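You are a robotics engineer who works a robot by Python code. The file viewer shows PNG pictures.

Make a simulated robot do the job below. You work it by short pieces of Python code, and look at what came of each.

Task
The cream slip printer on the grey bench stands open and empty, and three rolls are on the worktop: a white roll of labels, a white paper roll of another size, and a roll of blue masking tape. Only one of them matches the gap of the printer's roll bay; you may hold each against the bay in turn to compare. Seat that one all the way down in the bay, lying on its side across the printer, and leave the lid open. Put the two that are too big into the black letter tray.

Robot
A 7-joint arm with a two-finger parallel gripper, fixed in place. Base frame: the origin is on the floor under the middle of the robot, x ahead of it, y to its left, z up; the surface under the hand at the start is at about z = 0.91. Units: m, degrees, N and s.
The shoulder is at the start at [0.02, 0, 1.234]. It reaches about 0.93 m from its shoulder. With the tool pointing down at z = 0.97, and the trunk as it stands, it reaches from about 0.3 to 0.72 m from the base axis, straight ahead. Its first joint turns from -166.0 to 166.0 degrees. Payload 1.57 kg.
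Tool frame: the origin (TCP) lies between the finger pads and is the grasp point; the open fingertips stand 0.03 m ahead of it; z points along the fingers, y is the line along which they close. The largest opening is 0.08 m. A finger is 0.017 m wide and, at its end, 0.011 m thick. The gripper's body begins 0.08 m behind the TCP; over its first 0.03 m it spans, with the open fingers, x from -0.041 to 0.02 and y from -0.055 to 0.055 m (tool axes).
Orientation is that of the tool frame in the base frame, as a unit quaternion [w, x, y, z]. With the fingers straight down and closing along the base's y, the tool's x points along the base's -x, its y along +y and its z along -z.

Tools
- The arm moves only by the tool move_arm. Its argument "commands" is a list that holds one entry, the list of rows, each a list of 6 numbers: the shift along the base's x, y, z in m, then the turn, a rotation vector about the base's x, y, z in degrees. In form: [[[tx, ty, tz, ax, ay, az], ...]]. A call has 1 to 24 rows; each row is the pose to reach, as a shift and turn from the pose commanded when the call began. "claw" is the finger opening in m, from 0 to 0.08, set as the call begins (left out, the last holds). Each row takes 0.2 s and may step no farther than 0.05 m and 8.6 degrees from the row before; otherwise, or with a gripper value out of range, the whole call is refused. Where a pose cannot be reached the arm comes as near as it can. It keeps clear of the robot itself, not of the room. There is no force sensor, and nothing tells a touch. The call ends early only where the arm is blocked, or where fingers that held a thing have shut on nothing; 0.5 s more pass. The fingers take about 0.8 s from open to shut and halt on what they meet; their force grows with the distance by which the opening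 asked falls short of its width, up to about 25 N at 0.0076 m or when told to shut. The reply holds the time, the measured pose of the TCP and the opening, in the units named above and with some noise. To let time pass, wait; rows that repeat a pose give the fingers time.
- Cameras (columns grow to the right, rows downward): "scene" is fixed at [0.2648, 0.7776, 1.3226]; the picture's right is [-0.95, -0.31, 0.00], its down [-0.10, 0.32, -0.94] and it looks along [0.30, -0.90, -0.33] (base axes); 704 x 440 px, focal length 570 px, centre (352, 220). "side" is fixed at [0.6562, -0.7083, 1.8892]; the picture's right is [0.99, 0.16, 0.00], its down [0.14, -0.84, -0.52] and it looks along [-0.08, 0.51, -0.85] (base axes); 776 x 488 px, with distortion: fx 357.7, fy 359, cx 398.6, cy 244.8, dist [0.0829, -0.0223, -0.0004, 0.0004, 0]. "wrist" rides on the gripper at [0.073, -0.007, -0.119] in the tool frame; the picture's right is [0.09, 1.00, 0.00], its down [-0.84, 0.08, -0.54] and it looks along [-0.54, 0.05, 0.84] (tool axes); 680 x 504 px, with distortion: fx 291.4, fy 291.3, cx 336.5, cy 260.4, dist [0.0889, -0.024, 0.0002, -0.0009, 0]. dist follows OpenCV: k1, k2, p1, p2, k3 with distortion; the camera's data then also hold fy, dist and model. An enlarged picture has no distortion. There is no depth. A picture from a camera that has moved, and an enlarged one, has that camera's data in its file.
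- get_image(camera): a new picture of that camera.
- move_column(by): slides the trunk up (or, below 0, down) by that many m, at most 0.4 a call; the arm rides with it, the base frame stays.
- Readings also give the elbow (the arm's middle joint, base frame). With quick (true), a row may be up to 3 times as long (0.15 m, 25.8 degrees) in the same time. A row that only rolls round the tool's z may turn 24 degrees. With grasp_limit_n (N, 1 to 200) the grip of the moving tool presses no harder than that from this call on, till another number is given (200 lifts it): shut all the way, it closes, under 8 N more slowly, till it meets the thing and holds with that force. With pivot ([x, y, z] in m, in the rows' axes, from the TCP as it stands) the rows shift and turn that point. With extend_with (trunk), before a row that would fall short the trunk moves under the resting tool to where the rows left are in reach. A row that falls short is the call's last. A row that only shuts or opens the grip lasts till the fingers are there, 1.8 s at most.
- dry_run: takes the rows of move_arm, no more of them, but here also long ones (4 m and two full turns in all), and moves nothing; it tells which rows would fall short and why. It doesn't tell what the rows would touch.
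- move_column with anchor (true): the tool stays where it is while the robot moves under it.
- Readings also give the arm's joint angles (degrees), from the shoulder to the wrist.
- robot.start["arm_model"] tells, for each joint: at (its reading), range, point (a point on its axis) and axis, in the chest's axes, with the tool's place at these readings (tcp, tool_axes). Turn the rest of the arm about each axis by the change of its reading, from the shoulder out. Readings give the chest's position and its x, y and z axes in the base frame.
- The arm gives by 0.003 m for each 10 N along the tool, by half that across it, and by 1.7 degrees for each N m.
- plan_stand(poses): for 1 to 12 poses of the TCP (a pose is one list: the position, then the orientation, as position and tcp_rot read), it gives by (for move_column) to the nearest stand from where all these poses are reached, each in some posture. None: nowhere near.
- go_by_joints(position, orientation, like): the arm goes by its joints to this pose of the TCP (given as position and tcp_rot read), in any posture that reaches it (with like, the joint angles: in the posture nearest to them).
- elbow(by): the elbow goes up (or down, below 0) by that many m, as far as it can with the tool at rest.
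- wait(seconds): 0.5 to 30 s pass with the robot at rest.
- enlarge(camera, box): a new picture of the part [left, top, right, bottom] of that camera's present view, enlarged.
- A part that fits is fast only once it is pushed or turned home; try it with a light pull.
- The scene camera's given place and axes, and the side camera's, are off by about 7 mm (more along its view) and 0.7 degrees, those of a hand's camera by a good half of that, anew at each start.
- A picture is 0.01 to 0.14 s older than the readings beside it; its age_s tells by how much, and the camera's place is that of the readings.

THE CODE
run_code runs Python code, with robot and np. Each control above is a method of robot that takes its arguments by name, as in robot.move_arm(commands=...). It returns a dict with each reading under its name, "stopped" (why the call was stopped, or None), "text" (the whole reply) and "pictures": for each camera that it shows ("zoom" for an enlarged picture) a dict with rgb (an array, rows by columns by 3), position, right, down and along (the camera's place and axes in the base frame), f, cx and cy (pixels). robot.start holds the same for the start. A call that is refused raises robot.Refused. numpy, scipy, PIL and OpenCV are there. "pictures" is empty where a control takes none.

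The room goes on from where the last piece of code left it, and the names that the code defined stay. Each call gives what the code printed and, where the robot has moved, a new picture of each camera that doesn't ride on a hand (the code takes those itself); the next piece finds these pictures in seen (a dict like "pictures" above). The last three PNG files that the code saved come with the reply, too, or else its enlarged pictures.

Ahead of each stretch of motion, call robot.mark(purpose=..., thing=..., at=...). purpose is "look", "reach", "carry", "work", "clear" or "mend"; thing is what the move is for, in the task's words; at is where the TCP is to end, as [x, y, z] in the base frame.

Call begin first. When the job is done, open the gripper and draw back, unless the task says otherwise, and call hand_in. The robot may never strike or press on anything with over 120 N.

Request:
begin()

```text
The code runs in /workdir/runs/start0.
time_s: 0.0
position: [0.3652, 0.1149, 1.2581]
tcp_rot: [0.0, 0.0, 1.0, 0.0]
finger_gap: 0.08
joint angles: [-17.4, 0.9, 1.2, 113.5, 0.0, 65.6, 18.6]
elbow: [0.0569, 0.0128, 1.595]
trunk travel left (down, up): [-0.414, 0.066]
chest position: [-0.0009, 0.0007, 1.2336]
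chest axes: [[1.0, 0.0, 0.0], [0.0, 1.0, 0.0], [0.0, 0.0, 1.0]]
at 0 s; pictures: scene, side
```

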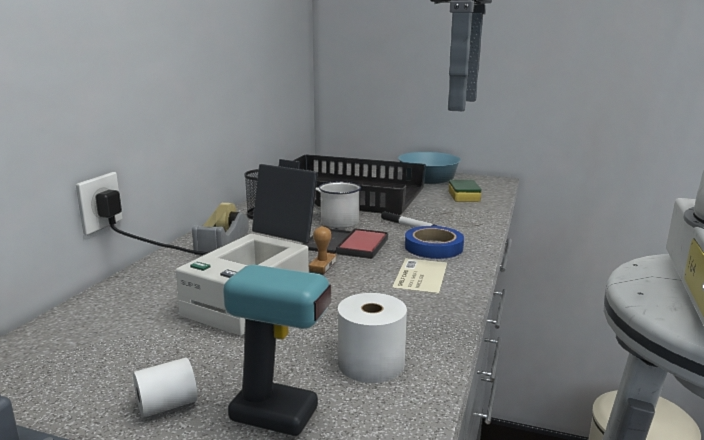

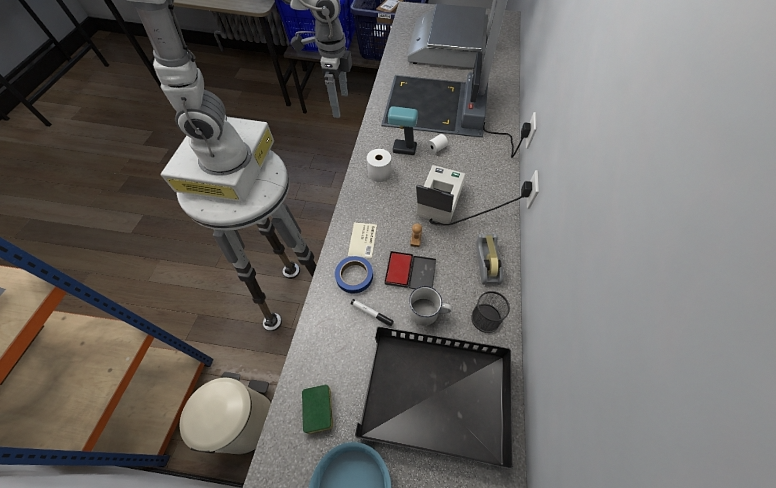

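```python
from PIL import Image
import json
print(robot.start.keys())
for k,v in robot.start.items():
    if k!='pictures': print(k,v)
for k,p in robot.start['pictures'].items():
    print(k,{a:b for a,b in p.items() if a!='rgb'})
def save(p,name):
    Image.fromarray(np.asarray(p['rgb']).astype(np.uint8)).save(name)
z1=robot.enlarge(camera='scene',box=[110,150,430,440])['pictures']['zoom']; save(z1,'z1.png')
z2=robot.enlarge(camera='side',box=[350,100,490,240])['pictures']['zoom']; save(z2,'z2.png')
w0=robot.get_image(camera='wrist')['pictures']['wrist']; save(w0,'w0.png')
for p in (z1,z2,w0): print({a:b for a,b in p.items() if a!='rgb'},p['rgb'].shape)
```

```text
dict_keys(['stopped', 'text', 'time_s', 'position', 'tcp_rot', 'finger_gap', 'joint angles', 'elbow', 'trunk travel left (down, up)', 'chest position', 'chest axes', 'pictures', 'arm_model'])
stopped None
text time_s: 0.0
position: [0.3652, 0.1149, 1.2581]
tcp_rot: [0.0, 0.0, 1.0, 0.0]
finger_gap: 0.08
joint angles: [-17.4, 0.9, 1.2, 113.5, 0.0, 65.6, 18.6]
elbow: [0.0569, 0.0128, 1.595]
trunk travel left (down, up): [-0.414, 0.066]
chest position: [-0.0009, 0.0007, 1.2336]
chest axes: [[1.0, 0.0, 0.0], [0.0, 1.0, 0.0], [0.0, 0.0, 1.0]]
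time_s 0.0
position [0.3652, 0.1149, 1.2581]
tcp_rot [0.0, 0.0, 1.0, 0.0]
finger_gap 0.08
joint angles [-17.4, 0.9, 1.2, 113.5, 0.0, 65.6, 18.6]
elbow [0.0569, 0.0128, 1.595]
trunk travel left (down, up) [-0.414, 0.066]
chest position [-0.0009, 0.0007, 1.2336]
chest axes [[1.0, 0.0, 0.0], [0.0, 1.0, 0.0], [0.0, 0.0, 1.0]]
arm_model {'at': [-17.39, 0.85, 1.24, 113.54, -0.03, 65.61, 18.65], 'range': [[-164.0, 164.0], [-84.0, 118.0], [-147.0, 147.0], [2.0, 147.0], [-164.0, 164.0], [-115.0, 115.0], [-172.0, 172.0]], 'point': [[0.02, 0.0, -0.14], [0.02, 0.0, 0.0], [0.0215, 0.0005, 0.108], [0.0575, 0.0125, 0.3595], [0.1648, 0.0487, 0.3457], [0.3643, 0.116, 0.2502], [0.3643, 0.116, 0.1802]], 'axis': [[0.0, 0.0, -1.0], [-0.299, 0.9543, 0.0], [0.0142, 0.0044, 0.9999], [-0.3196, 0.9476, 0.0003], [0.8629, 0.2912, -0.413], [-0.3198, 0.9475, -0.0001], [0.0, -0.0001, -1.0]], 'slides': [False, False, False, False, False, False, False], 'tcp': [0.3643, 0.116, 0.0252], 'tool_axes': [[-1.0, 0.0, 0.0], [0.0, 1.0, -0.0001], [0.0, -0.0001, -1.0]]}
scene {'position': array([0.2648, 0.7776, 1.3226]), 'right': array([-0.9495, -0.3137,  0.    ]), 'down': array([-0.1048,  0.3172, -0.9425]), 'along': array([ 0.2956, -0.895 , -0.3341]), 'f': 569.9, 'cx': 352.0, 'cy': 220.0, 'age_s': 0.054}
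wrist {'position': array([0.2907, 0.1106, 1.378 ]), 'right': array([-9.120e-02,  9.958e-01,  2.000e-04]), 'down': array([0.8358, 0.0765, 0.5436]), 'along': array([ 0.5413,  0.0498, -0.8394]), 'f': 291.4, 'cx': 336.5, 'cy': 260.4, 'fy': 291.3, 'dist': array([ 0.0889, -0.024 ,  0.0002, -0.0009,  0.    ]), 'model': 'radial', 'age_s': 0.05}
side {'position': array([ 0.6562, -0.7083,  1.8892]), 'right': array([0.9873, 0.1588, 0.    ]), 'down': array([ 0.1357, -0.8435, -0.5196]), 'along': array([-0.0825,  0.513 , -0.8544]), 'f': 357.7, 'cx': 398.6, 'cy': 244.8, 'fy': 359.0, 'dist': array([ 0.0829, -0.0223, -0.0004,  0.0004,  0.    ]), 'model': 'radial', 'age_s': 0.031}
{'position': array([0.2648, 0.7776, 1.3226]), 'right': array([-0.9495, -0.3137,  0.    ]), 'down': array([-0.1048,  0.3172, -0.9425]), 'along': array([ 0.2956, -0.895 , -0.3341]), 'f': 864.7, 'cx': 476.4, 'cy': 106.2, 'age_s': 0.054} (440, 704, 3)
{'position': array([ 0.6562, -0.7083,  1.8892]), 'right': array([0.9873, 0.1588, 0.    ]), 'down': array([ 0.1357, -0.8435, -0.5196]), 'along': array([-0.0825,  0.513 , -0.8544]), 'f': 1266.7, 'cx': 312.9, 'cy': 504.1, 'age_s': 0.031} (487, 776, 3)
{'position': array([0.2907, 0.1106, 1.378 ]), 'right': array([-9.120e-02,  9.958e-01,  2.000e-04]), 'down': array([0.8358, 0.0765, 0.5436]), 'along': array([ 0.5413,  0.0498, -0.8394]), 'f': 291.4, 'cx': 336.5, 'cy': 260.4, 'fy': 291.3, 'dist': array([ 0.0889, -0.024 ,  0.0002, -0.0009,  0.    ]), 'model': 'radial', 'age_s': 0.05} (504, 680, 3)
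at 0 s; pictures: z1.png, z2.png, w0.png
```

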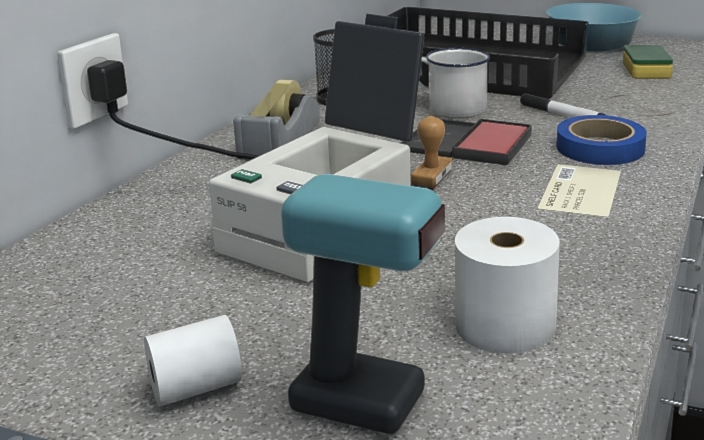

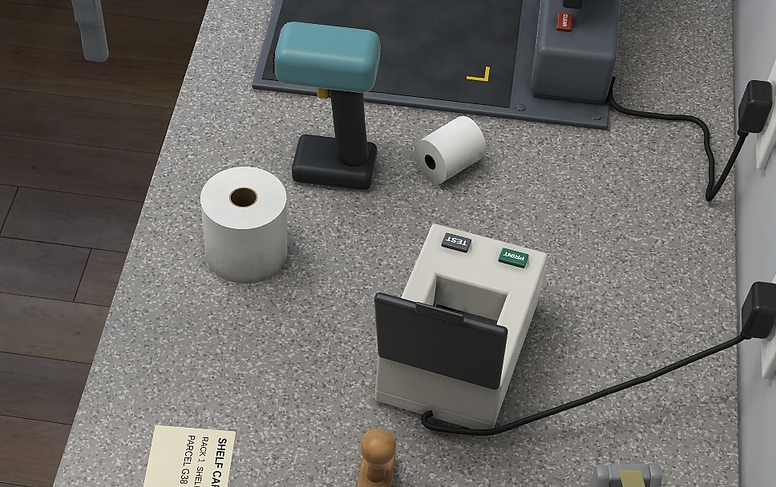

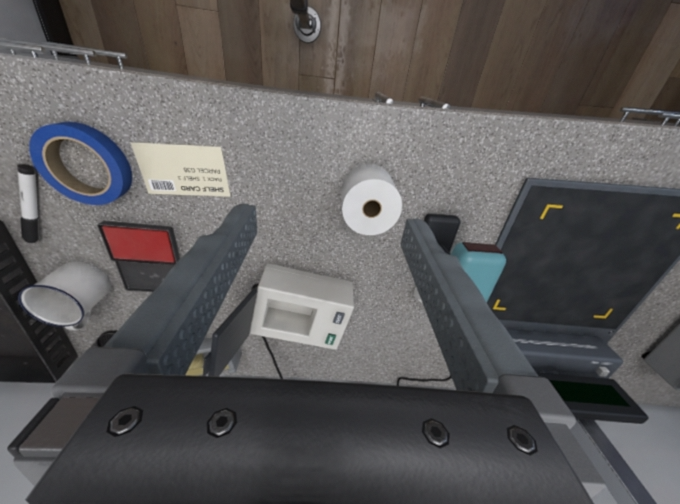

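```python
import cv2
from scipy.spatial.transform import Rotation as Rot
def ray(p,u,v):
    fx=p['f'];fy=p.get('fy',fx)
    if 'dist' in p:
        K=np.array([[fx,0,p['cx']],[0,fy,p['cy']],[0,0,1]])
        x,y=cv2.undistortPoints(np.array([[[u,v]]],float),K,np.array(p['dist'],float))[0,0]
    else: x=(u-p['cx'])/fx;y=(v-p['cy'])/fy
    d=x*np.array(p['right'])+y*np.array(p['down'])+np.array(p['along'])
    return np.array(p['position'],float),d/np.linalg.norm(d)
def onz(p,u,v,z):
    o,d=ray(p,u,v);return o+d*(z-o[2])/d[2]
def tri(*obs):
    A=np.zeros((3,3));b=np.zeros(3);rs=[]
    for p,u,v in obs:
        o,d=ray(p,u,v);M=np.eye(3)-np.outer(d,d);A+=M;b+=M@o;rs.append((o,M))
    x=np.linalg.solve(A,b)
    return x,[round(float(np.linalg.norm(M@(x-o))),4) for o,M in rs]
def proj(p,X):
    X=np.atleast_2d(X)-np.array(p['position'])
    c=np.stack([X@np.array(p['right']),X@np.array(p['down']),X@np.array(p['along'])],1)
    fx=p['f'];fy=p.get('fy',fx)
    K=np.array([[fx,0,p['cx']],[0,fy,p['cy']],[0,0,1]])
    return cv2.projectPoints(c,np.zeros(3),np.zeros(3),K,np.array(p.get('dist',np.zeros(5)),float))[0][:,0]
def zoom(cam,box,name):
    p=robot.enlarge(camera=cam,box=box)['pictures']['zoom'];save(p,name);return p
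np.set_printoptions(precision=4,suppress=True)
pw=zoom('wrist',[235,255,365,355],'a.png')
ps=zoom('side',[405,155,480,230],'b.png')
pc=zoom('scene',[165,215,335,335],'c.png')
```

```text
at 0 s; pictures: a.png, b.png, c.png
```

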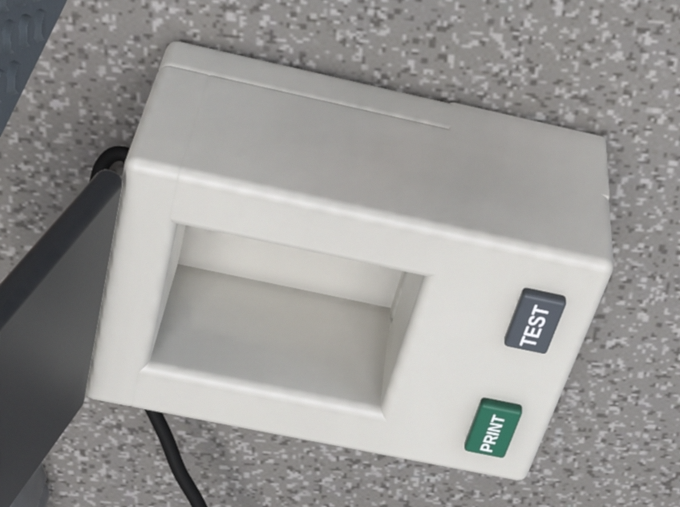

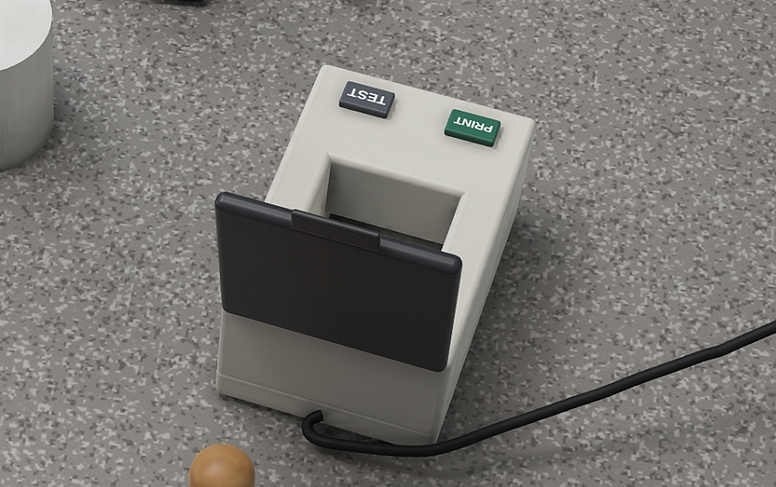

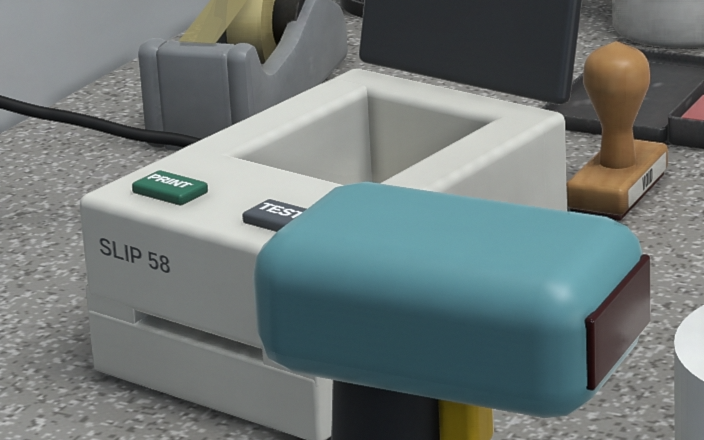

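```python
print('PRINT',tri((pw,492,432),(ps,474,125),(pc,170,181)))
print('PRINT ws',tri((pw,492,432),(ps,474,125)),'wc',tri((pw,492,432),(pc,170,181)),'sc',tri((ps,474,125),(pc,170,181)))
print('TEST',tri((pw,535,325),(ps,367,96)))
print('front-near',tri((pw,433,275),(ps,328,153)))
print('front-far',tri((pw,384,416),(ps,466,192),(pc,229,156)))
print('back-far',tri((pw,140,371),(pc,366,85)))
print('back-near',tri((pw,175,222),(pc,503,119)))
r1=zoom('side',[418,125,458,160],'a.png')
r2=zoom('scene',[115,345,215,425],'b.png')
r3=zoom('wrist',[325,155,420,245],'c.png')
```

```text
PRINT (array([0.7125, 0.1341, 0.9911]), [0.007, 0.0028, 0.0058])
PRINT ws (array([0.7157, 0.1353, 0.9915]), [0.0044, 0.0044]) wc (array([0.7084, 0.1372, 0.995 ]), [0.0057, 0.0057]) sc (array([0.7113, 0.1311, 0.9884]), [0.0026, 0.0026])
TEST (array([0.6599, 0.1461, 0.9916]), [0.0043, 0.0043])
front-near (array([0.6445, 0.109 , 0.9864]), [0.0043, 0.0043])
front-far (array([0.7121, 0.0935, 0.9858]), [0.0079, 0.0028, 0.0069])
back-far (array([0.6916, 0.0089, 0.9904]), [0.007, 0.007])
back-near (array([0.6201, 0.0236, 0.9893]), [0.0078, 0.0078])
at 0 s; pictures: a.png, b.png, c.png
```

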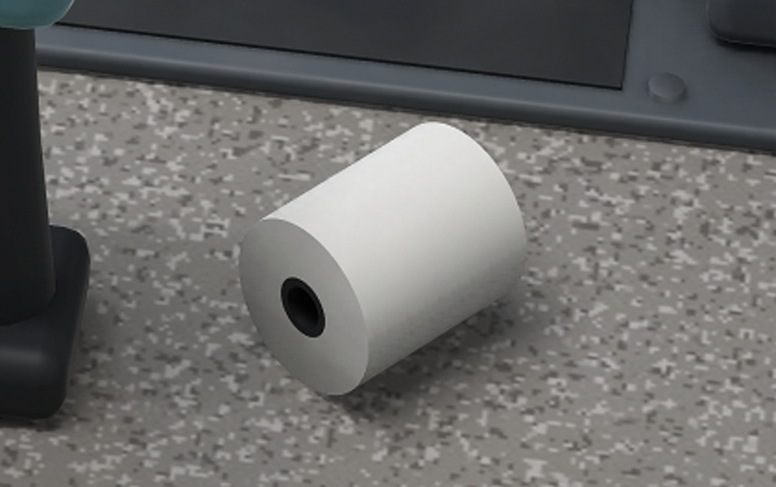

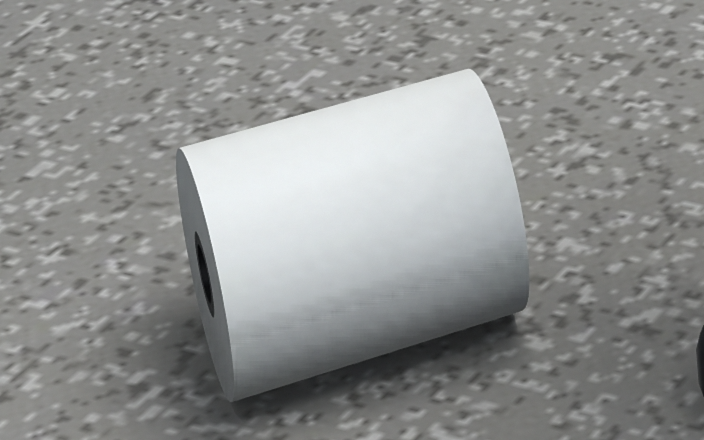

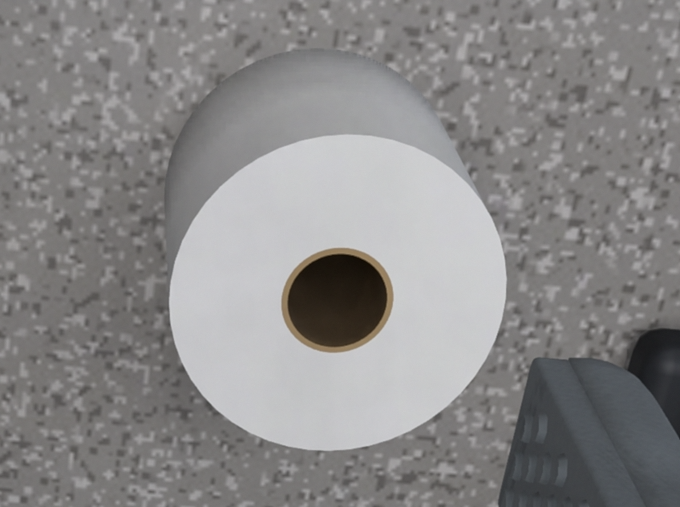

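```python
tw=zoom('wrist',[10,105,250,300],'a.png')
ts=zoom('side',[325,210,465,330],'b.png')
tc=zoom('scene',[305,175,485,300],'c.png')
```

```text
at 0 s; pictures: a.png, b.png, c.png
```

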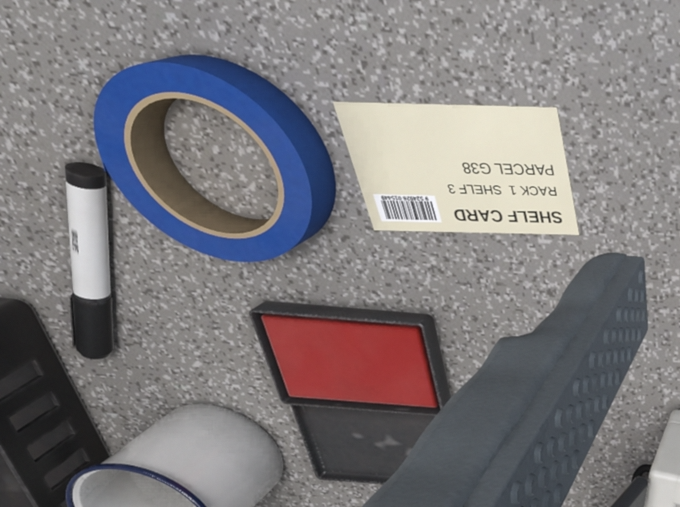

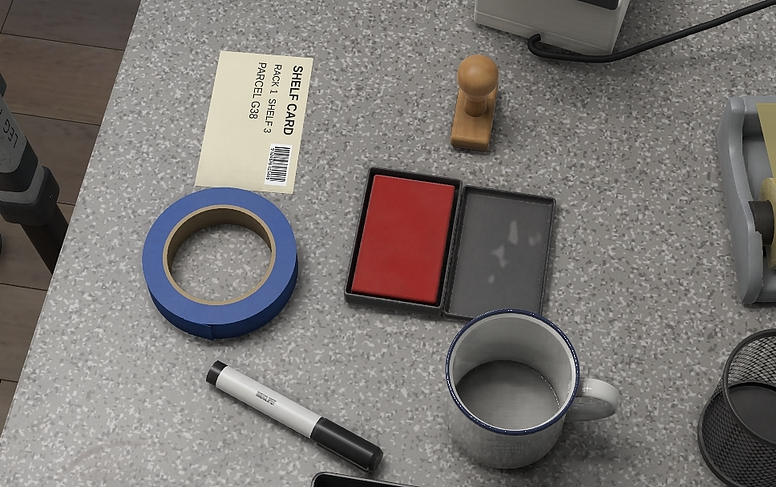

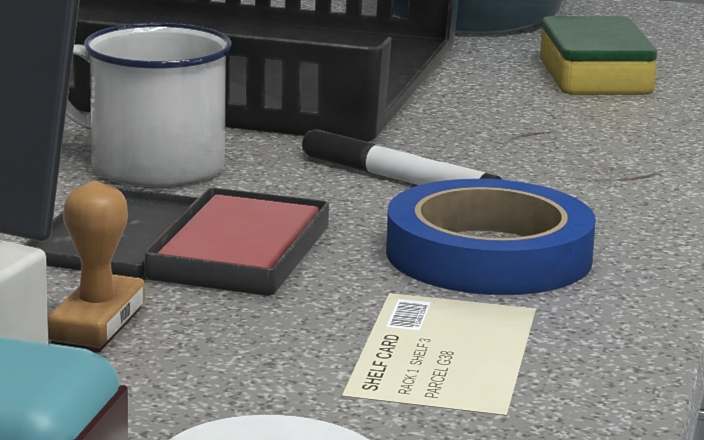

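```python
fs=zoom('side',[305,55,365,125],'d.png')
fc=zoom('scene',[410,0,520,120],'e.png')
bc=zoom('scene',[320,285,425,390],'f.png')
```

```text
at 0 s; pictures: d.png, e.png, f.png
```

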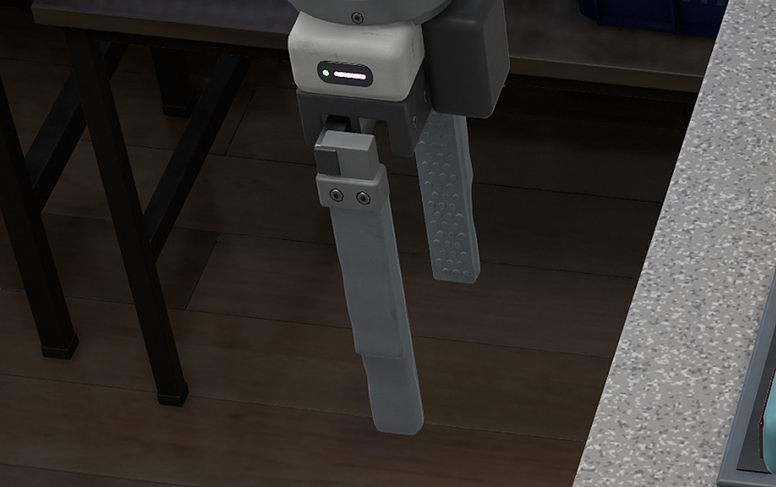

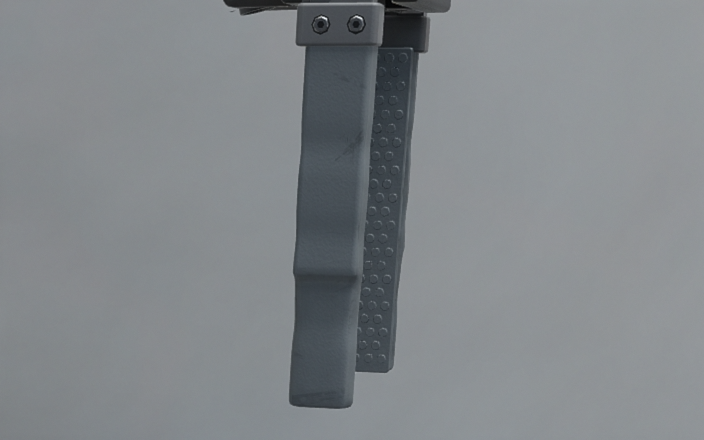

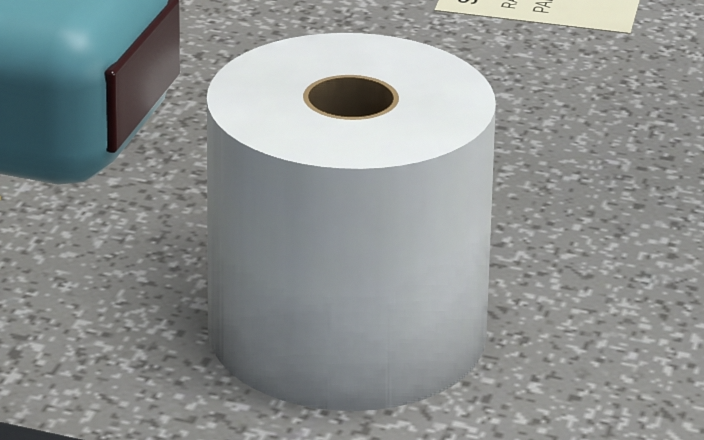

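```python
from scipy.optimize import least_squares
T0=np.array(robot.start['position']);R0=Rot.from_quat([0,1,0,0]).as_matrix()
for p in (pw,r3,tw,w0): p['cam']='wrist';p['R']=R0
for p in (ps,z2,r1,ts,fs,robot.start['pictures']['side']): p['cam']='side'
for p in (pc,z1,r2,tc,fc,bc,robot.start['pictures']['scene']): p['cam']='scene'
cal={'wrist':np.zeros(6),'side':np.zeros(6),'scene':np.zeros(6)}
def C(p,cal_=None):
    c=(cal_ or cal)[p['cam']];q=dict(p)
    t=c[:3];r=c[3:]
    if p['cam']=='wrist': t=p['R']@t;r=p['R']@r
    M=Rot.from_rotvec(r).as_matrix()
    q['position']=np.array(p['position'])+t
    for k in('right','down','along'):q[k]=M@np.array(p[k])
    return q
F={
'print':[(pw,492,432),(ps,474,125),(pc,170,181)],
'test':[(pw,535,325),(ps,367,96)],
'fn':[(pw,433,275),(ps,328,153)],
'ff':[(pw,384,416),(ps,466,192),(pc,229,156)],
'bf':[(pw,140,371),(pc,366,85)],
'bn':[(pw,175,222),(pc,503,119)],
'big':[(r3,337.5,300),(z2,243,197),(bc,351,97)],
'c1':[(tw,332,101),(ts,194,185),(tc,536,308)],
'c2':[(tw,556,107),(ts,220,51),(tc,507,414)],
'c3':[(tw,579,235),(ts,313,58),(tc,343,395)],
'c4':[(tw,374,230),(ts,293,194),(tc,389,293)],
'ink1':[(tw,261,315),(ts,352,293),(tc,318,206)],
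'ink2':[(tw,290,397),(ts,434,304),(tc,215,195)],
'ink3':[(tw,437,407),(ts,454,185),(tc,159,254)],
}
K_=[(fs,455,281,T0+[0,.04,-.03]),(fs,398,433,T0+[0,-.051,-.03]),(fc,320,406,T0+[0,.051,-.03]),(fc,393,372,T0+[-.0085,-.04,-.03]),
    (r3,537,359,T0+[-.0085,.04,-.03]),(tw,643,257,T0+[-.0085,-.04,-.03])]
def bundle(F,K_,table=('c1','c2','c3','c4')):
    names=list(F);X0=np.array([tri(*F[n])[0] for n in names])
    def un(x): return {'wrist':x[0:6],'side':x[6:12],'scene':x[12:18]},x[18:].reshape(-1,3)
    def res(x):
        c,X=un(x);r=[]
        for n,P in zip(names,X):
            for p,u,v in F[n]:
                o,d=ray(C(p,c),u,v);r+=list(np.cross(d,P-o)/0.0005)
        for p,u,v,P in K_:
            o,d=ray(C(p,c),u,v);r+=list(np.cross(d,P-o)/0.0012)
        for k,s in(('wrist',.55),('side',1),('scene',1)):
            r+=list(c[k][:3]/(.005*s))+list(c[k][3:]/np.radians(.5*s))
        zs=np.array([X[names.index(n)][2] for n in table]);r+=list((zs-zs.mean())/.0004)
        return np.array(r)
    s=least_squares(res,np.r_[np.zeros(18),X0.ravel()],x_scale=.01)
    c,X=un(s.x);print('cost',s.cost,len(s.fun))
    for k in c:print(k,c[k][:3],np.degrees(c[k][3:]))
    return c,dict(zip(names,X))
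cal,P=bundle(F,K_)
for n in F:print(n,tri(*[(C(p),u,v) for p,u,v in F[n]]))
for p,u,v,X in K_:print(p['cam'],proj(C(p),X)[0]-[u,v])
```

```text
cost 17.346634449852193 154
wrist [-0.002   0.      0.0032] [-0.1907  0.135  -0.0408]
side [0.0007 0.002  0.0007] [ 0.1744 -0.4898  0.1656]
scene [ 0.0079  0.0027 -0.0051] [-0.4303 -0.0562  0.5606]
print (array([0.7197, 0.1398, 0.99  ]), [0.0005, 0.0001, 0.0004])
test (array([0.6636, 0.1504, 0.99  ]), [0.0001, 0.0001])
fn (array([0.648 , 0.1132, 0.9848]), [0.0, 0.0])
ff (array([0.7195, 0.0991, 0.9848]), [0.0002, 0.0002, 0.0003])
bf (array([0.7042, 0.0094, 0.985 ]), [0.0002, 0.0002])
bn (array([0.6313, 0.0245, 0.9845]), [0.0006, 0.0006])
big (array([0.4511, 0.1773, 0.985 ]), [0.0001, 0.0003, 0.0004])
c1 (array([ 0.4159, -0.1782,  0.9062]), [0.0003, 0.0002, 0.0003])
c2 (array([ 0.4073, -0.0514,  0.9062]), [0.0002, 0.0002, 0.0001])
c3 (array([ 0.4837, -0.0458,  0.9065]), [0.0003, 0.0002, 0.0002])
c4 (array([ 0.4927, -0.1732,  0.906 ]), [0.0003, 0.0003, 0.0001])
ink1 (array([ 0.5539, -0.2537,  0.9182]), [0.0008, 0.0002, 0.0007])
ink2 (array([ 0.6154, -0.2527,  0.9188]), [0.0006, 0.0008, 0.0004])
ink3 (array([ 0.6144, -0.1525,  0.92  ]), [0.0002, 0.0004, 0.0007])
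side [-1.8459 -0.0205]
side [-1.9729 -1.1815]
scene [-1.1096  3.7875]
scene [-3.8482  0.4667]
wrist [-10.6846   0.5526]
wrist [4.9183 2.879 ]
at 0 s; pictures: none, as the robot has not moved
```

```python
ZT=0.9058
def circ(pts):
    pts=np.array(pts)[:,:2];A=np.c_[2*pts,np.ones(len(pts))];s=np.linalg.lstsq(A,(pts**2).sum(1),rcond=None)[0]
    r=np.sqrt(s[2]+s[0]**2+s[1]**2);return s[:2],2*r,np.abs(np.linalg.norm(pts-s[:2],axis=1)-r).max()
print('big',circ([onz(C(r3),u,v,.985) for u,v in[(169,305),(507,283),(345,134),(325,450)]]),circ([onz(C(bc),u,v,.985) for u,v in[(207,100),(496,103),(351,33),(355,168)]]))
for z in(.925,.93,.935):
    print(z,'tape in',circ([onz(C(ts),u,v,z) for u,v in[(167,255),(272,255),(222,209),(217,301)]]),circ([onz(C(tc),u,v,z) for u,v in[(421,210),(562,217),(490,190),(492,236)]]))
    print(z,'tape out',circ([onz(C(ts),u,v,z) for u,v in[(142,258),(297,255),(222,187),(215,325)]]),circ([onz(C(tc),u,v,z) for u,v in[(387,210),(596,218),(490,179),(492,250)]]))
# small roll fit
def rimres(p,u,v,c,a,r):
    o,d=ray(C(p),u,v);t=np.linspace(0,2*np.pi,2000);b=np.cross(a,[0,0,1])
    Pn=c+r*(np.outer(np.cos(t),b)+np.outer(np.sin(t),[0,0,1]))
    return np.linalg.norm(np.cross(Pn-o,d),axis=1).min()
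def sil(p,u,v,c,a,r):
    o,d=ray(C(p),u,v);n=np.cross(d,a);n/=np.linalg.norm(n);return abs(n@(c-o))-r
def sres(x):
    c=x[:3];a=np.array([np.cos(x[3]),np.sin(x[3]),0]);r=x[4];L=x[5];e0=c-a*L/2;e1=c+a*L/2;R=[]
    o,d=ray(C(r1),303,307);R+=list(np.cross(d,e0-o));o,d=ray(C(r2),204,274);R+=list(np.cross(d,e1-o))
    R+=[rimres(r1,u,v,e0,a,r) for u,v in[(240,262),(275,218),(368,345),(335,395)]]
    R+=[rimres(r1,u,v,e1,a,r) for u,v in[(436,122),(527,240),(497,163)]]
    R+=[rimres(r2,u,v,e1,a,r) for u,v in[(181,148),(231,400)]]+[rimres(r2,u,v,e0,a,r) for u,v in[(472,69),(529,280),(513,170)]]
    R+=[sil(r1,u,v,c,a,r) for u,v in[(345,171),(435,343)]]+[sil(r2,u,v,c,a,r) for u,v in[(330,107),(380,354)]]
    return np.array(R)*1000
s=least_squares(sres,[.62,.33,.93,.7,.023,.057],diff_step=1e-3);print(s.x,np.degrees(s.x[3]),s.fun)
S0=C(robot.start['pictures']['side']);C0=C(robot.start['pictures']['scene'])
a=zoom('side',[335,310,535,480],'a.png');a['cam']='side';trs=a
a=zoom('scene',[265,135,445,235],'b.png');a['cam']='scene';trc=a
a=zoom('side',[375,10,535,170],'c.png');a['cam']='side';scs=a
```

```text
big (array([0.4511, 0.1774]), np.float64(0.08457186250746364), np.float64(2.1877898967605225e-05)) (array([0.4515, 0.177 ]), np.float64(0.08430971245234264), np.float64(0.0003081222710261469))
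0.925 tape in (array([ 0.4529, -0.2422]), np.float64(0.07662820336777698), np.float64(0.0003663486135565275)) (array([ 0.4562, -0.2593]), np.float64(0.07530283815459887), np.float64(0.0012206737606869217))
0.925 tape out (array([ 0.4529, -0.2421]), np.float64(0.11393331765812838), np.float64(5.0081871619082896e-05)) (array([ 0.4562, -0.2585]), np.float64(0.11364793218669259), np.float64(0.0006349556590280886))
0.93 tape in (array([ 0.4539, -0.2446]), np.float64(0.07623113734526385), np.float64(0.0003644502970070948)) (array([ 0.4539, -0.2461]), np.float64(0.07434359978908364), np.float64(0.0012051243188389224))
0.93 tape out (array([ 0.454 , -0.2445]), np.float64(0.11334294691619548), np.float64(4.982236129756623e-05)) (array([ 0.4539, -0.2453]), np.float64(0.11220023832299489), np.float64(0.0006268673340266775))
0.935 tape in (array([ 0.455, -0.247]), np.float64(0.07583407132274779), np.float64(0.00036255198045601067)) (array([ 0.4515, -0.2328]), np.float64(0.07338436142356086), np.float64(0.0011895748769869888))
0.935 tape out (array([ 0.4551, -0.2469]), np.float64(0.1127525761742683), np.float64(4.956285097823532e-05)) (array([ 0.4516, -0.232 ]), np.float64(0.1107525444593017), np.float64(0.0006187790090277853))
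[0.6445 0.3347 0.9318 0.8337 0.0252 0.0577] 47.764742202697526 [ 0.0097 -0.1764 -0.188  -0.2361  0.2652 -0.5312  0.354   0.2246  0.0752
  0.1545  0.3647  0.6977  0.3147  0.2296  0.0466  0.3447  0.4114  0.2561
  0.1563  0.3374  0.2747 -0.416 ]
at 0 s; pictures: a.png, b.png, c.png
```

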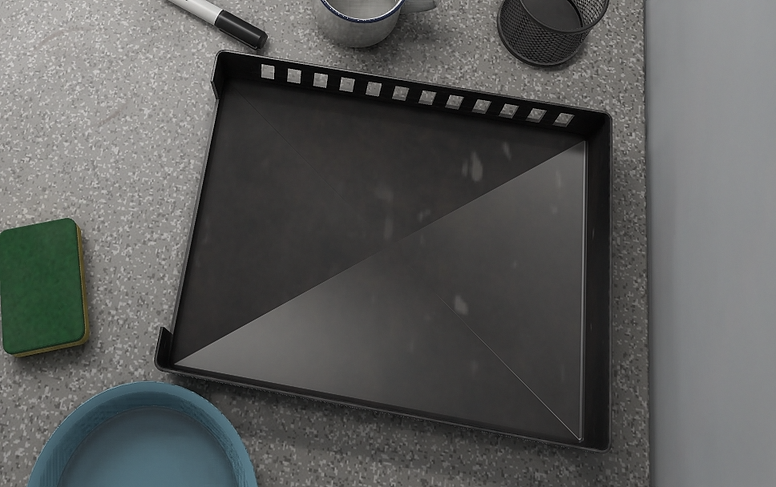

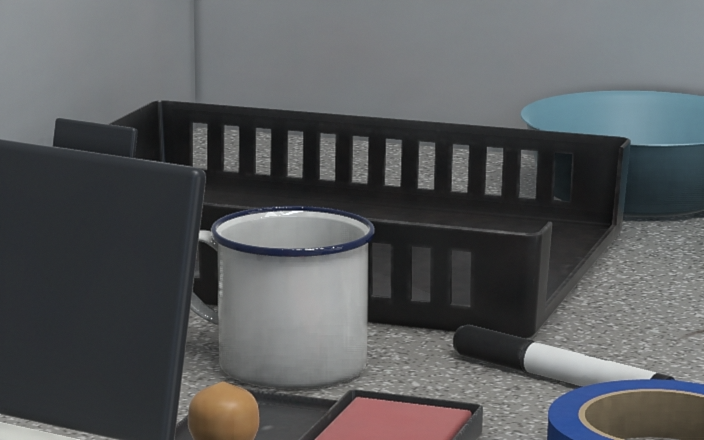

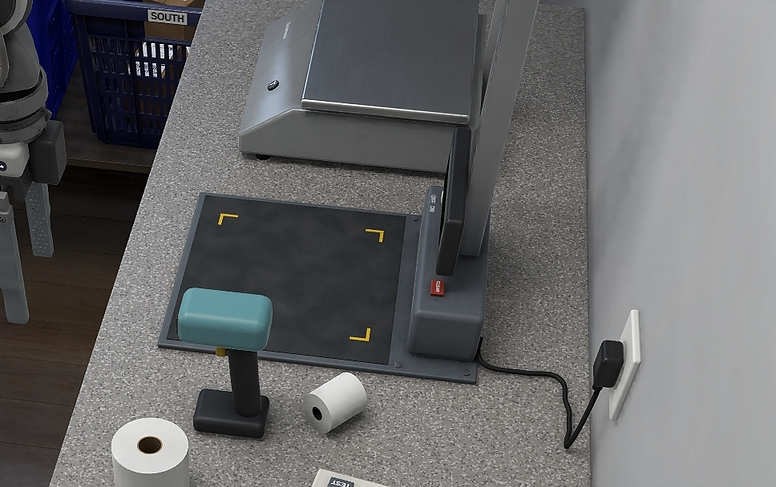

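```python
def T(*obs): return tri(*[(C(p),u,v) for p,u,v in obs])
print('tray top near-left',T((trs,219,51),(trc,541,233)))
print('tray top near-right',T((trs,156,368),(trc,628,139)))
print('tray top far-right',T((trs,609,450),(trc,159,100)))
for uv in[(219,51),(156,368),(609,450),(611,114),(212,80),(161,327)]:print(uv,onz(C(trs),*uv,.972))
for uv in[(585,141),(581,438),(175,364),(226,88)]:print('floor',uv,onz(C(trs),*uv,.909))
print('tray bottom corner',onz(C(trc),535,337,ZT))
print('lid top',T((ps,218,194),(z1,424,31)),T((ps,461,257),(z1,335,21)))
# bay floor
def vert(p,top,bot,z=.982):
    A=onz(C(p),*top,z);o,d=ray(C(p),*bot);t=(A[:2]-o[:2])@d[:2]/(d[:2]@d[:2]);return A,o+t*d
print(vert(pw,(152,361),(178,265)),vert(pw,(381,402),(393,308)))
print('near inner',onz(C(pw),186,226,.984),onz(C(pw),421,275,.984))
print('scanner top',T((z2,285,24),(z1,420,222)),T((z2,375,32),(z1,295,203)),T((z2,280,52),(z1,440,190)))
print('mug rim',T((ts,513,372),(tc,157,44)))
print('stamp',T((ts,478,72),(tc,95,207)))
g1=zoom('side',[270,0,380,125],'a.png');g1['cam']='side'
g2=zoom('wrist',[60,190,280,400],'b.png');g2['cam']='wrist';g2['R']=R0
g3=zoom('wrist',[255,290,325,342],'c.png');g3['cam']='wrist';g3['R']=R0
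```

```text
tray top near-left (array([ 0.559 , -0.4091,  0.9705]), [0.0013, 0.0013])
tray top near-right (array([ 0.5604, -0.6613,  0.9677]), [0.0001, 0.0001])
tray top far-right (array([ 0.902 , -0.6602,  0.9699]), [0.0014, 0.0014])
(219, 51) [ 0.5604 -0.4093  0.972 ]
(156, 368) [ 0.5607 -0.6615  0.972 ]
(609, 450) [ 0.9028 -0.6598  0.972 ]
(611, 114) [ 0.9037 -0.4085  0.972 ]
(212, 80) [ 0.5594 -0.4358  0.972 ]
(161, 327) [ 0.5583 -0.6333  0.972 ]
floor (585, 141) [ 0.8973 -0.4167  0.909 ]
floor (581, 438) [ 0.8977 -0.6519  0.909 ]
floor (175, 364) [ 0.5688 -0.6531  0.909 ]
floor (226, 88) [ 0.567  -0.4225  0.909 ]
tray bottom corner [ 0.5609 -0.416   0.9058]
lid top (array([ 0.6037, -0.0227,  1.0994]), [0.0004, 0.0004]) (array([ 0.7131, -0.0381,  1.0976]), [0.0005, 0.0005])
(array([0.7015, 0.0132, 0.982 ]), array([0.7014, 0.0129, 0.9301])) (array([0.7154, 0.0976, 0.982 ]), array([0.7155, 0.0985, 0.9316]))
near inner [0.6339 0.028  0.984 ] [0.6491 0.109  0.984 ]
scanner top (array([0.4653, 0.329 , 1.0714]), [0.0016, 0.0016]) (array([0.5539, 0.3307, 1.072 ]), [0.0023, 0.0023]) (array([0.4685, 0.2849, 1.0738]), [0.0013, 0.0013])
mug rim (array([ 0.6767, -0.3237,  0.9843]), [0.0001, 0.0001])
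stamp (array([ 0.6209, -0.0808,  0.9711]), [0.0001, 0.0001])
at 0 s; pictures: a.png, b.png, c.png
```

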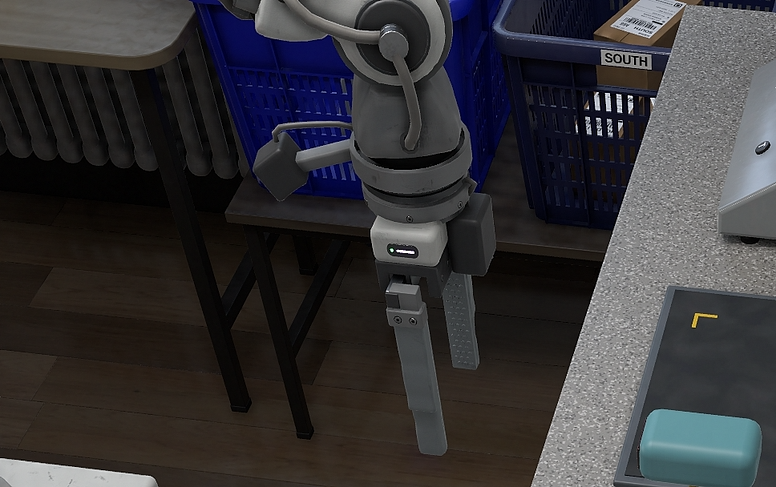

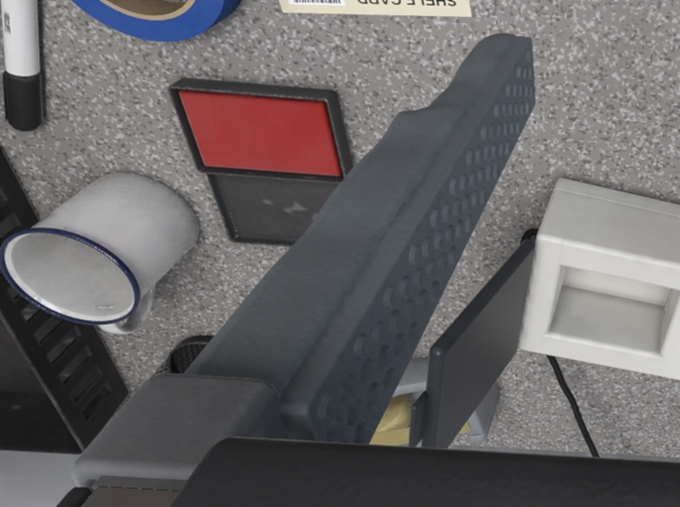

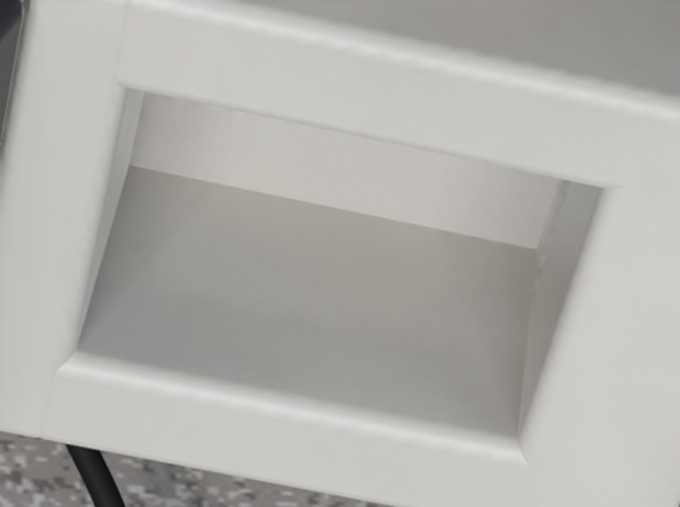

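```python
for uv in[(528,38),(500,34),(475,45),(452,82),(428,107),(400,113),(385,140),(345,180),(290,250),(255,290),(225,325),(190,370),(310,415),(150,378),(75,460)]:
    o,d=ray(C(g2),*uv);X=o+d*(T0[0]-.0085-o[0])/d[0];print(uv,(R0.T@(X-T0))[1:])
print([onz(C(g3),*uv,.9825) for uv in[(78,350),(518,440)]],[onz(C(g3),*uv,.9842) for uv in[(126,89),(604,187)]])
def Rt(yaw,tilt=0,tdir=0):
    # yaw about base z from the start pose; then lean so that the tips go toward direction tdir
    ax=np.array([np.sin(np.radians(tdir)),-np.cos(np.radians(tdir)),0])
    return Rot.from_rotvec(ax*np.radians(tilt))*Rot.from_euler('z',yaw,degrees=True)*Rot.from_matrix(R0)
def Q(r): q=r.as_quat();return [q[3],q[0],q[1],q[2]]
cmdP=T0.copy();cmdR=Rt(0)
def row(p,r): return list(map(float,np.r_[np.array(p)-cmdP,np.degrees((r*cmdR.inv()).as_rotvec())]))
def dry(*poses): print(robot.dry_run(commands=[[row(p,r) for p,r in poses]])['text'])
print(Rt(0,10,0).as_matrix())
dry(([.6445,.3347,.955],Rt(47.8)))
dry(([.6445,.3347,1.1],Rt(47.8)))
dry(([.6445,.3347,.955],Rt(47.8,8,47.8)))
dry(([.676,.0616,.98],Rt(-10.7,8,-10.7)))
dry(([.60,-.45,.995],Rt(53,8,-37)))
dry(([.63,-.58,.95],Rt(-42,40,-42)))
```

```text
(528, 38) [-0.0418  0.0308]
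(500, 34) [-0.048   0.0317]
(475, 45) [-0.0515  0.0248]
(452, 82) [-0.0506  0.0071]
(428, 107) [-0.0516 -0.0033]
(400, 113) [-0.0554 -0.0062]
(385, 140) [-0.0544 -0.0153]
(345, 180) [-0.0555 -0.0274]
(290, 250) [-0.0553 -0.0438]
(255, 290) [-0.0556 -0.0515]
(225, 325) [-0.0558 -0.0574]
(190, 370) [-0.0556 -0.064 ]
(310, 415) [-0.0409 -0.0688]
(150, 378) [-0.0589 -0.0653]
(75, 460) [-0.0592 -0.0751]
[array([0.7006, 0.0131, 0.9825]), array([0.7177, 0.0976, 0.9825])] [array([0.6331, 0.0247, 0.9842]), array([0.6488, 0.1106, 0.9842])]
[[-0.9848  0.      0.1736]
 [ 0.      1.      0.    ]
 [-0.1736  0.     -0.9848]]
would fall short: row 1 (row 1: the arm is stretched; short by 0.008 m and 1.0 degrees; no clear posture reaches the last pose from here; it does with the tool turned by [22.0, -20.0, 0.0] degrees about the base axes; with extend_with the robot looks for a place from which the rows are in reach)
would fall short: row 1 (row 1: the arm is stretched; short by 0.013 m and 1.0 degrees; no clear posture reaches the last pose from here; it does with the tool turned by [22.0, -20.0, 0.0] degrees about the base axes; with extend_with the robot looks for a place from which the rows are in reach)
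every row is in reach
every row is in reach
every row is in reach
every row is in reach
at 0 s; pictures: scene, side
```

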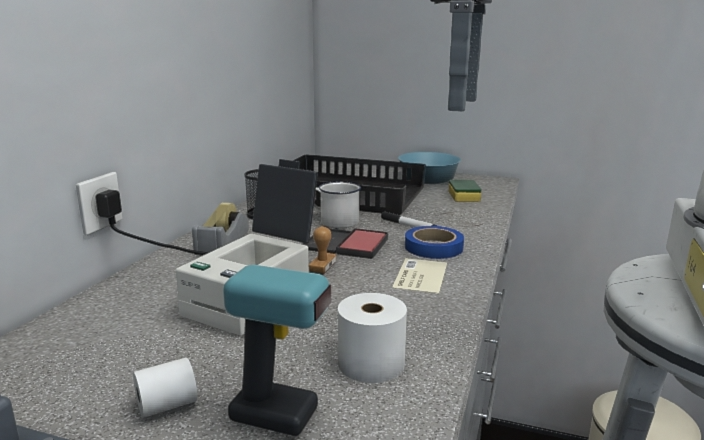

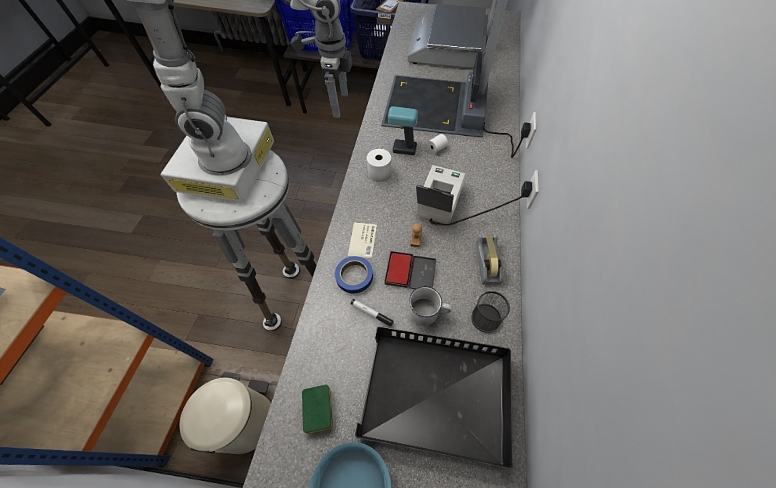

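```python
h1=zoom('side',[380,100,430,160],'a.png');h1['cam']='side'
h2=zoom('scene',[205,255,345,345],'b.png');h2['cam']='scene'
h3=zoom('side',[283,20,358,80],'c.png');h3['cam']='side'
```

```text
at 0 s; pictures: a.png, b.png, c.png
```

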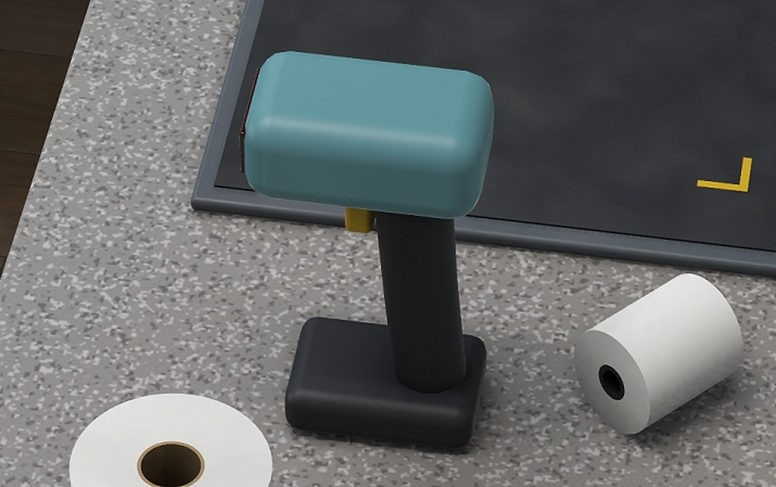

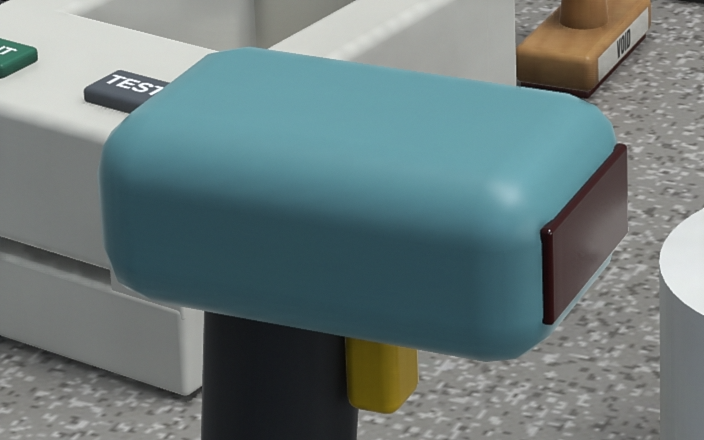

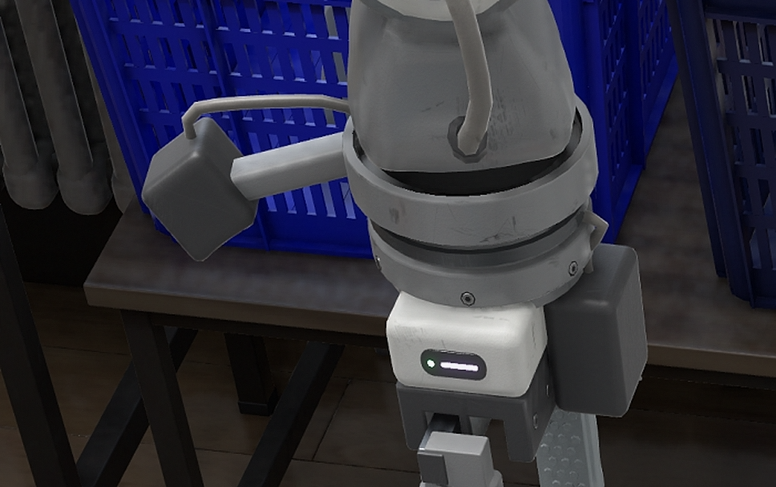

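```python
print(T((h1,241,135),(h2,626,146)),T((h1,259,68),(h2,551,229)),T((h1,242,171),(h2,626,236)))
for uv in[(275,52),(475,70),(493,100),(480,145),(250,125)]:print(uv,onz(C(h1),*uv,1.068))
for uv in[(225,48),(102,160),(575,95)]:print(uv,onz(C(h2),*uv,1.07))
def ony(p,u,v,y):
    o,d=ray(C(p),u,v);return o+d*(y-o[1])/d[1]
for uv,y in[((142,195),.093),((198,262),.093),((205,117),.123),((255,215),.123),((344,150),.115),((598,160),.115),((645,360),.14),((388,340),.08),((540,340),.115)]:print(uv,R0.T@(ony(h3,*uv,y)-T0))
# station column / display
print(onz(C(scs),408,352,.912),onz(C(scs),477,358,.912))
for y in(.45,.48,.5):print(ony(scs,437,272,y),ony(scs,455,128,y+.13))
print('wall',onz(C(scs),590,300,ZT))
```

```text
(array([0.4626, 0.2878, 1.0649]), [0.0002, 0.0002]) (array([0.4627, 0.3292, 1.0658]), [0.0001, 0.0001]) (array([0.4622, 0.2897, 1.045 ]), [0.0001, 0.0001])
(275, 52) [0.4679 0.3377 1.068 ]
(475, 70) [0.5523 0.3408 1.068 ]
(493, 100) [0.5623 0.3234 1.068 ]
(480, 145) [0.5607 0.2949 1.068 ]
(250, 125) [0.4657 0.2907 1.068 ]
(225, 48) [0.5606 0.28   1.07  ]
(102, 160) [0.5568 0.3383 1.07  ]
(575, 95) [0.4782 0.2779 1.07  ]
(142, 195) [ 0.0919 -0.0219 -0.1377]
(198, 262) [ 0.0797 -0.0219 -0.1194]
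(205, 117) [ 0.0812  0.0081 -0.1444]
(255, 215) [ 0.0725  0.0081 -0.1167]
(344, 150) [ 0.038   0.0001 -0.1437]
(598, 160) [-0.0364  0.0001 -0.1483]
(645, 360) [-0.0363  0.0251 -0.0729]
(388, 340) [ 0.0214 -0.0349 -0.1101]
(540, 340) [-0.0122  0.0001 -0.0922]
[0.7248 0.4627 0.912 ] [0.8113 0.4666 0.912 ]
[0.7391 0.45   1.0409] [0.7351 0.58   1.136 ]
[0.7413 0.48   1.0189] [0.7369 0.61   1.1184]
[0.7427 0.5    1.0042] [0.7381 0.63   1.1067]
wall [0.9549 0.6118 0.9058]
at 0 s; pictures: none, as the robot has not moved
```

```python
def plan(wps,v=.04,w=7.,blend=.06,acc=.33):
    # flowing path through the waypoints; corners rounded, eased at both ends
    pts=[np.zeros(6)]+[np.array(row(p,r)) for p,r in wps]
    dense=[pts[0]]
    for i in range(1,len(pts)):
        if i<len(pts)-1:
            a,b,c=pts[i-1],pts[i],pts[i+1]
            fa=min(.5,blend/max(1e-6,np.linalg.norm((b-a)[:3])));fc=min(.5,blend/max(1e-6,np.linalg.norm((c-b)[:3])))
            A=b+(a-b)*fa;B=b+(c-b)*fc;s0=dense[-1]
            dense+=[s0+(A-s0)*t for t in np.linspace(0,1,30)[1:]]
            dense+=[(1-t)**2*A+2*t*(1-t)*b+t*t*B for t in np.linspace(0,1,30)[1:]]
        else:
            s0=dense[-1];dense+=[s0+(pts[i]-s0)*t for t in np.linspace(0,1,30)[1:]]
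    D=np.array(dense);d=np.diff(D,axis=0)
    s=np.r_[0,np.cumsum(np.maximum(np.linalg.norm(d[:,:3],axis=1)/v,np.linalg.norm(d[:,3:],axis=1)/w)+1e-9)]
    n=1
    while True:
        k=np.arange(n);sp=np.minimum(1,np.minimum((k+1)*acc,(n-k)*acc*.8))
        if sp.sum()>=s[-1]:break
        n+=1
    ss=np.cumsum(sp)/sp.sum()*s[-1]
    return np.stack([np.interp(ss,s,D[:,j]) for j in range(6)],1)
last=robot.start
def Rm(r): q=r['tcp_rot'];return Rot.from_quat([q[1],q[2],q[3],q[0]])
def go(wps,check=True,v=.04,w=7.,blend=.06,acc=.33,**kw):
    global cmdP,cmdR,last
    rows=plan(wps,v,w,blend,acc);assert len(rows)<=24,len(rows)
    if check:
        t=robot.dry_run(commands=[rows.tolist()])['text'];assert 'every row is in reach' in t,t
    last=robot.move_arm(commands=[rows.tolist()],**kw)
    cmdP=np.array(wps[-1][0],float);cmdR=wps[-1][1]
    print(len(rows),'rows;',last['text'].replace('\n','; ')[:260],'| stopped',last['stopped'])
    print('err',np.array(last['position'])-cmdP,np.degrees((Rm(last)*cmdR.inv()).as_rotvec()))
    return last
def grip(c,**kw):
    global last
    last=robot.move_arm(commands=[[[0]*6]],claw=c,**kw);print(last['text'].replace('\n','; ')[:200],last['stopped']);return last
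def wimg(name,box=None):
    p=robot.get_image(camera='wrist')['pictures']['wrist'] if box is None else robot.enlarge(camera='wrist',box=box)['pictures']['zoom']
    p['cam']='wrist';p['R']=Rm(last).as_matrix();save(p,name);return p
def zimg(cam,box,name):
    p=zoom(cam,box,name);p['cam']=cam;return p
SR=np.array([.6445,.3347,.9313]);ya=47.8
ax=np.array([np.cos(np.radians(ya)),np.sin(np.radians(ya)),0])
Rg=Rot.from_rotvec(ax*np.radians(6))*Rt(ya,11,ya)
tz=Rg.as_matrix()[:,2];print(tz)
G=SR-tz*.019;pre=G-tz*.075;hi=G-tz*.20
print(G,pre,hi)
dry((G,Rg));dry((pre,Rg));dry((hi,Rg))
rows=plan([(hi+[0,0,.03],Rg),(pre,Rg)]);print(rows[:,:3]+cmdP)
```

```text
[ 0.0522  0.2103 -0.9762]
[0.6435 0.3307 0.9498] [0.6396 0.3149 1.0231] [0.6331 0.2886 1.1451]
every row is in reach
every row is in reach
every row is in reach
[[0.3752 0.1214 1.255 ]
 [0.3953 0.1344 1.2488]
 [0.4254 0.154  1.2394]
 [0.4559 0.1737 1.23  ]
 [0.4863 0.1935 1.2206]
 [0.5167 0.2132 1.2111]
 [0.5472 0.2329 1.2017]
 [0.5776 0.2527 1.1923]
 [0.6067 0.2721 1.1793]
 [0.6275 0.2885 1.1534]
 [0.6355 0.2984 1.1184]
 [0.6371 0.3048 1.0815]
 [0.6383 0.3099 1.0523]
 [0.6392 0.3133 1.0328]
 [0.6396 0.3149 1.0231]]
at 0 s; pictures: scene, side
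```

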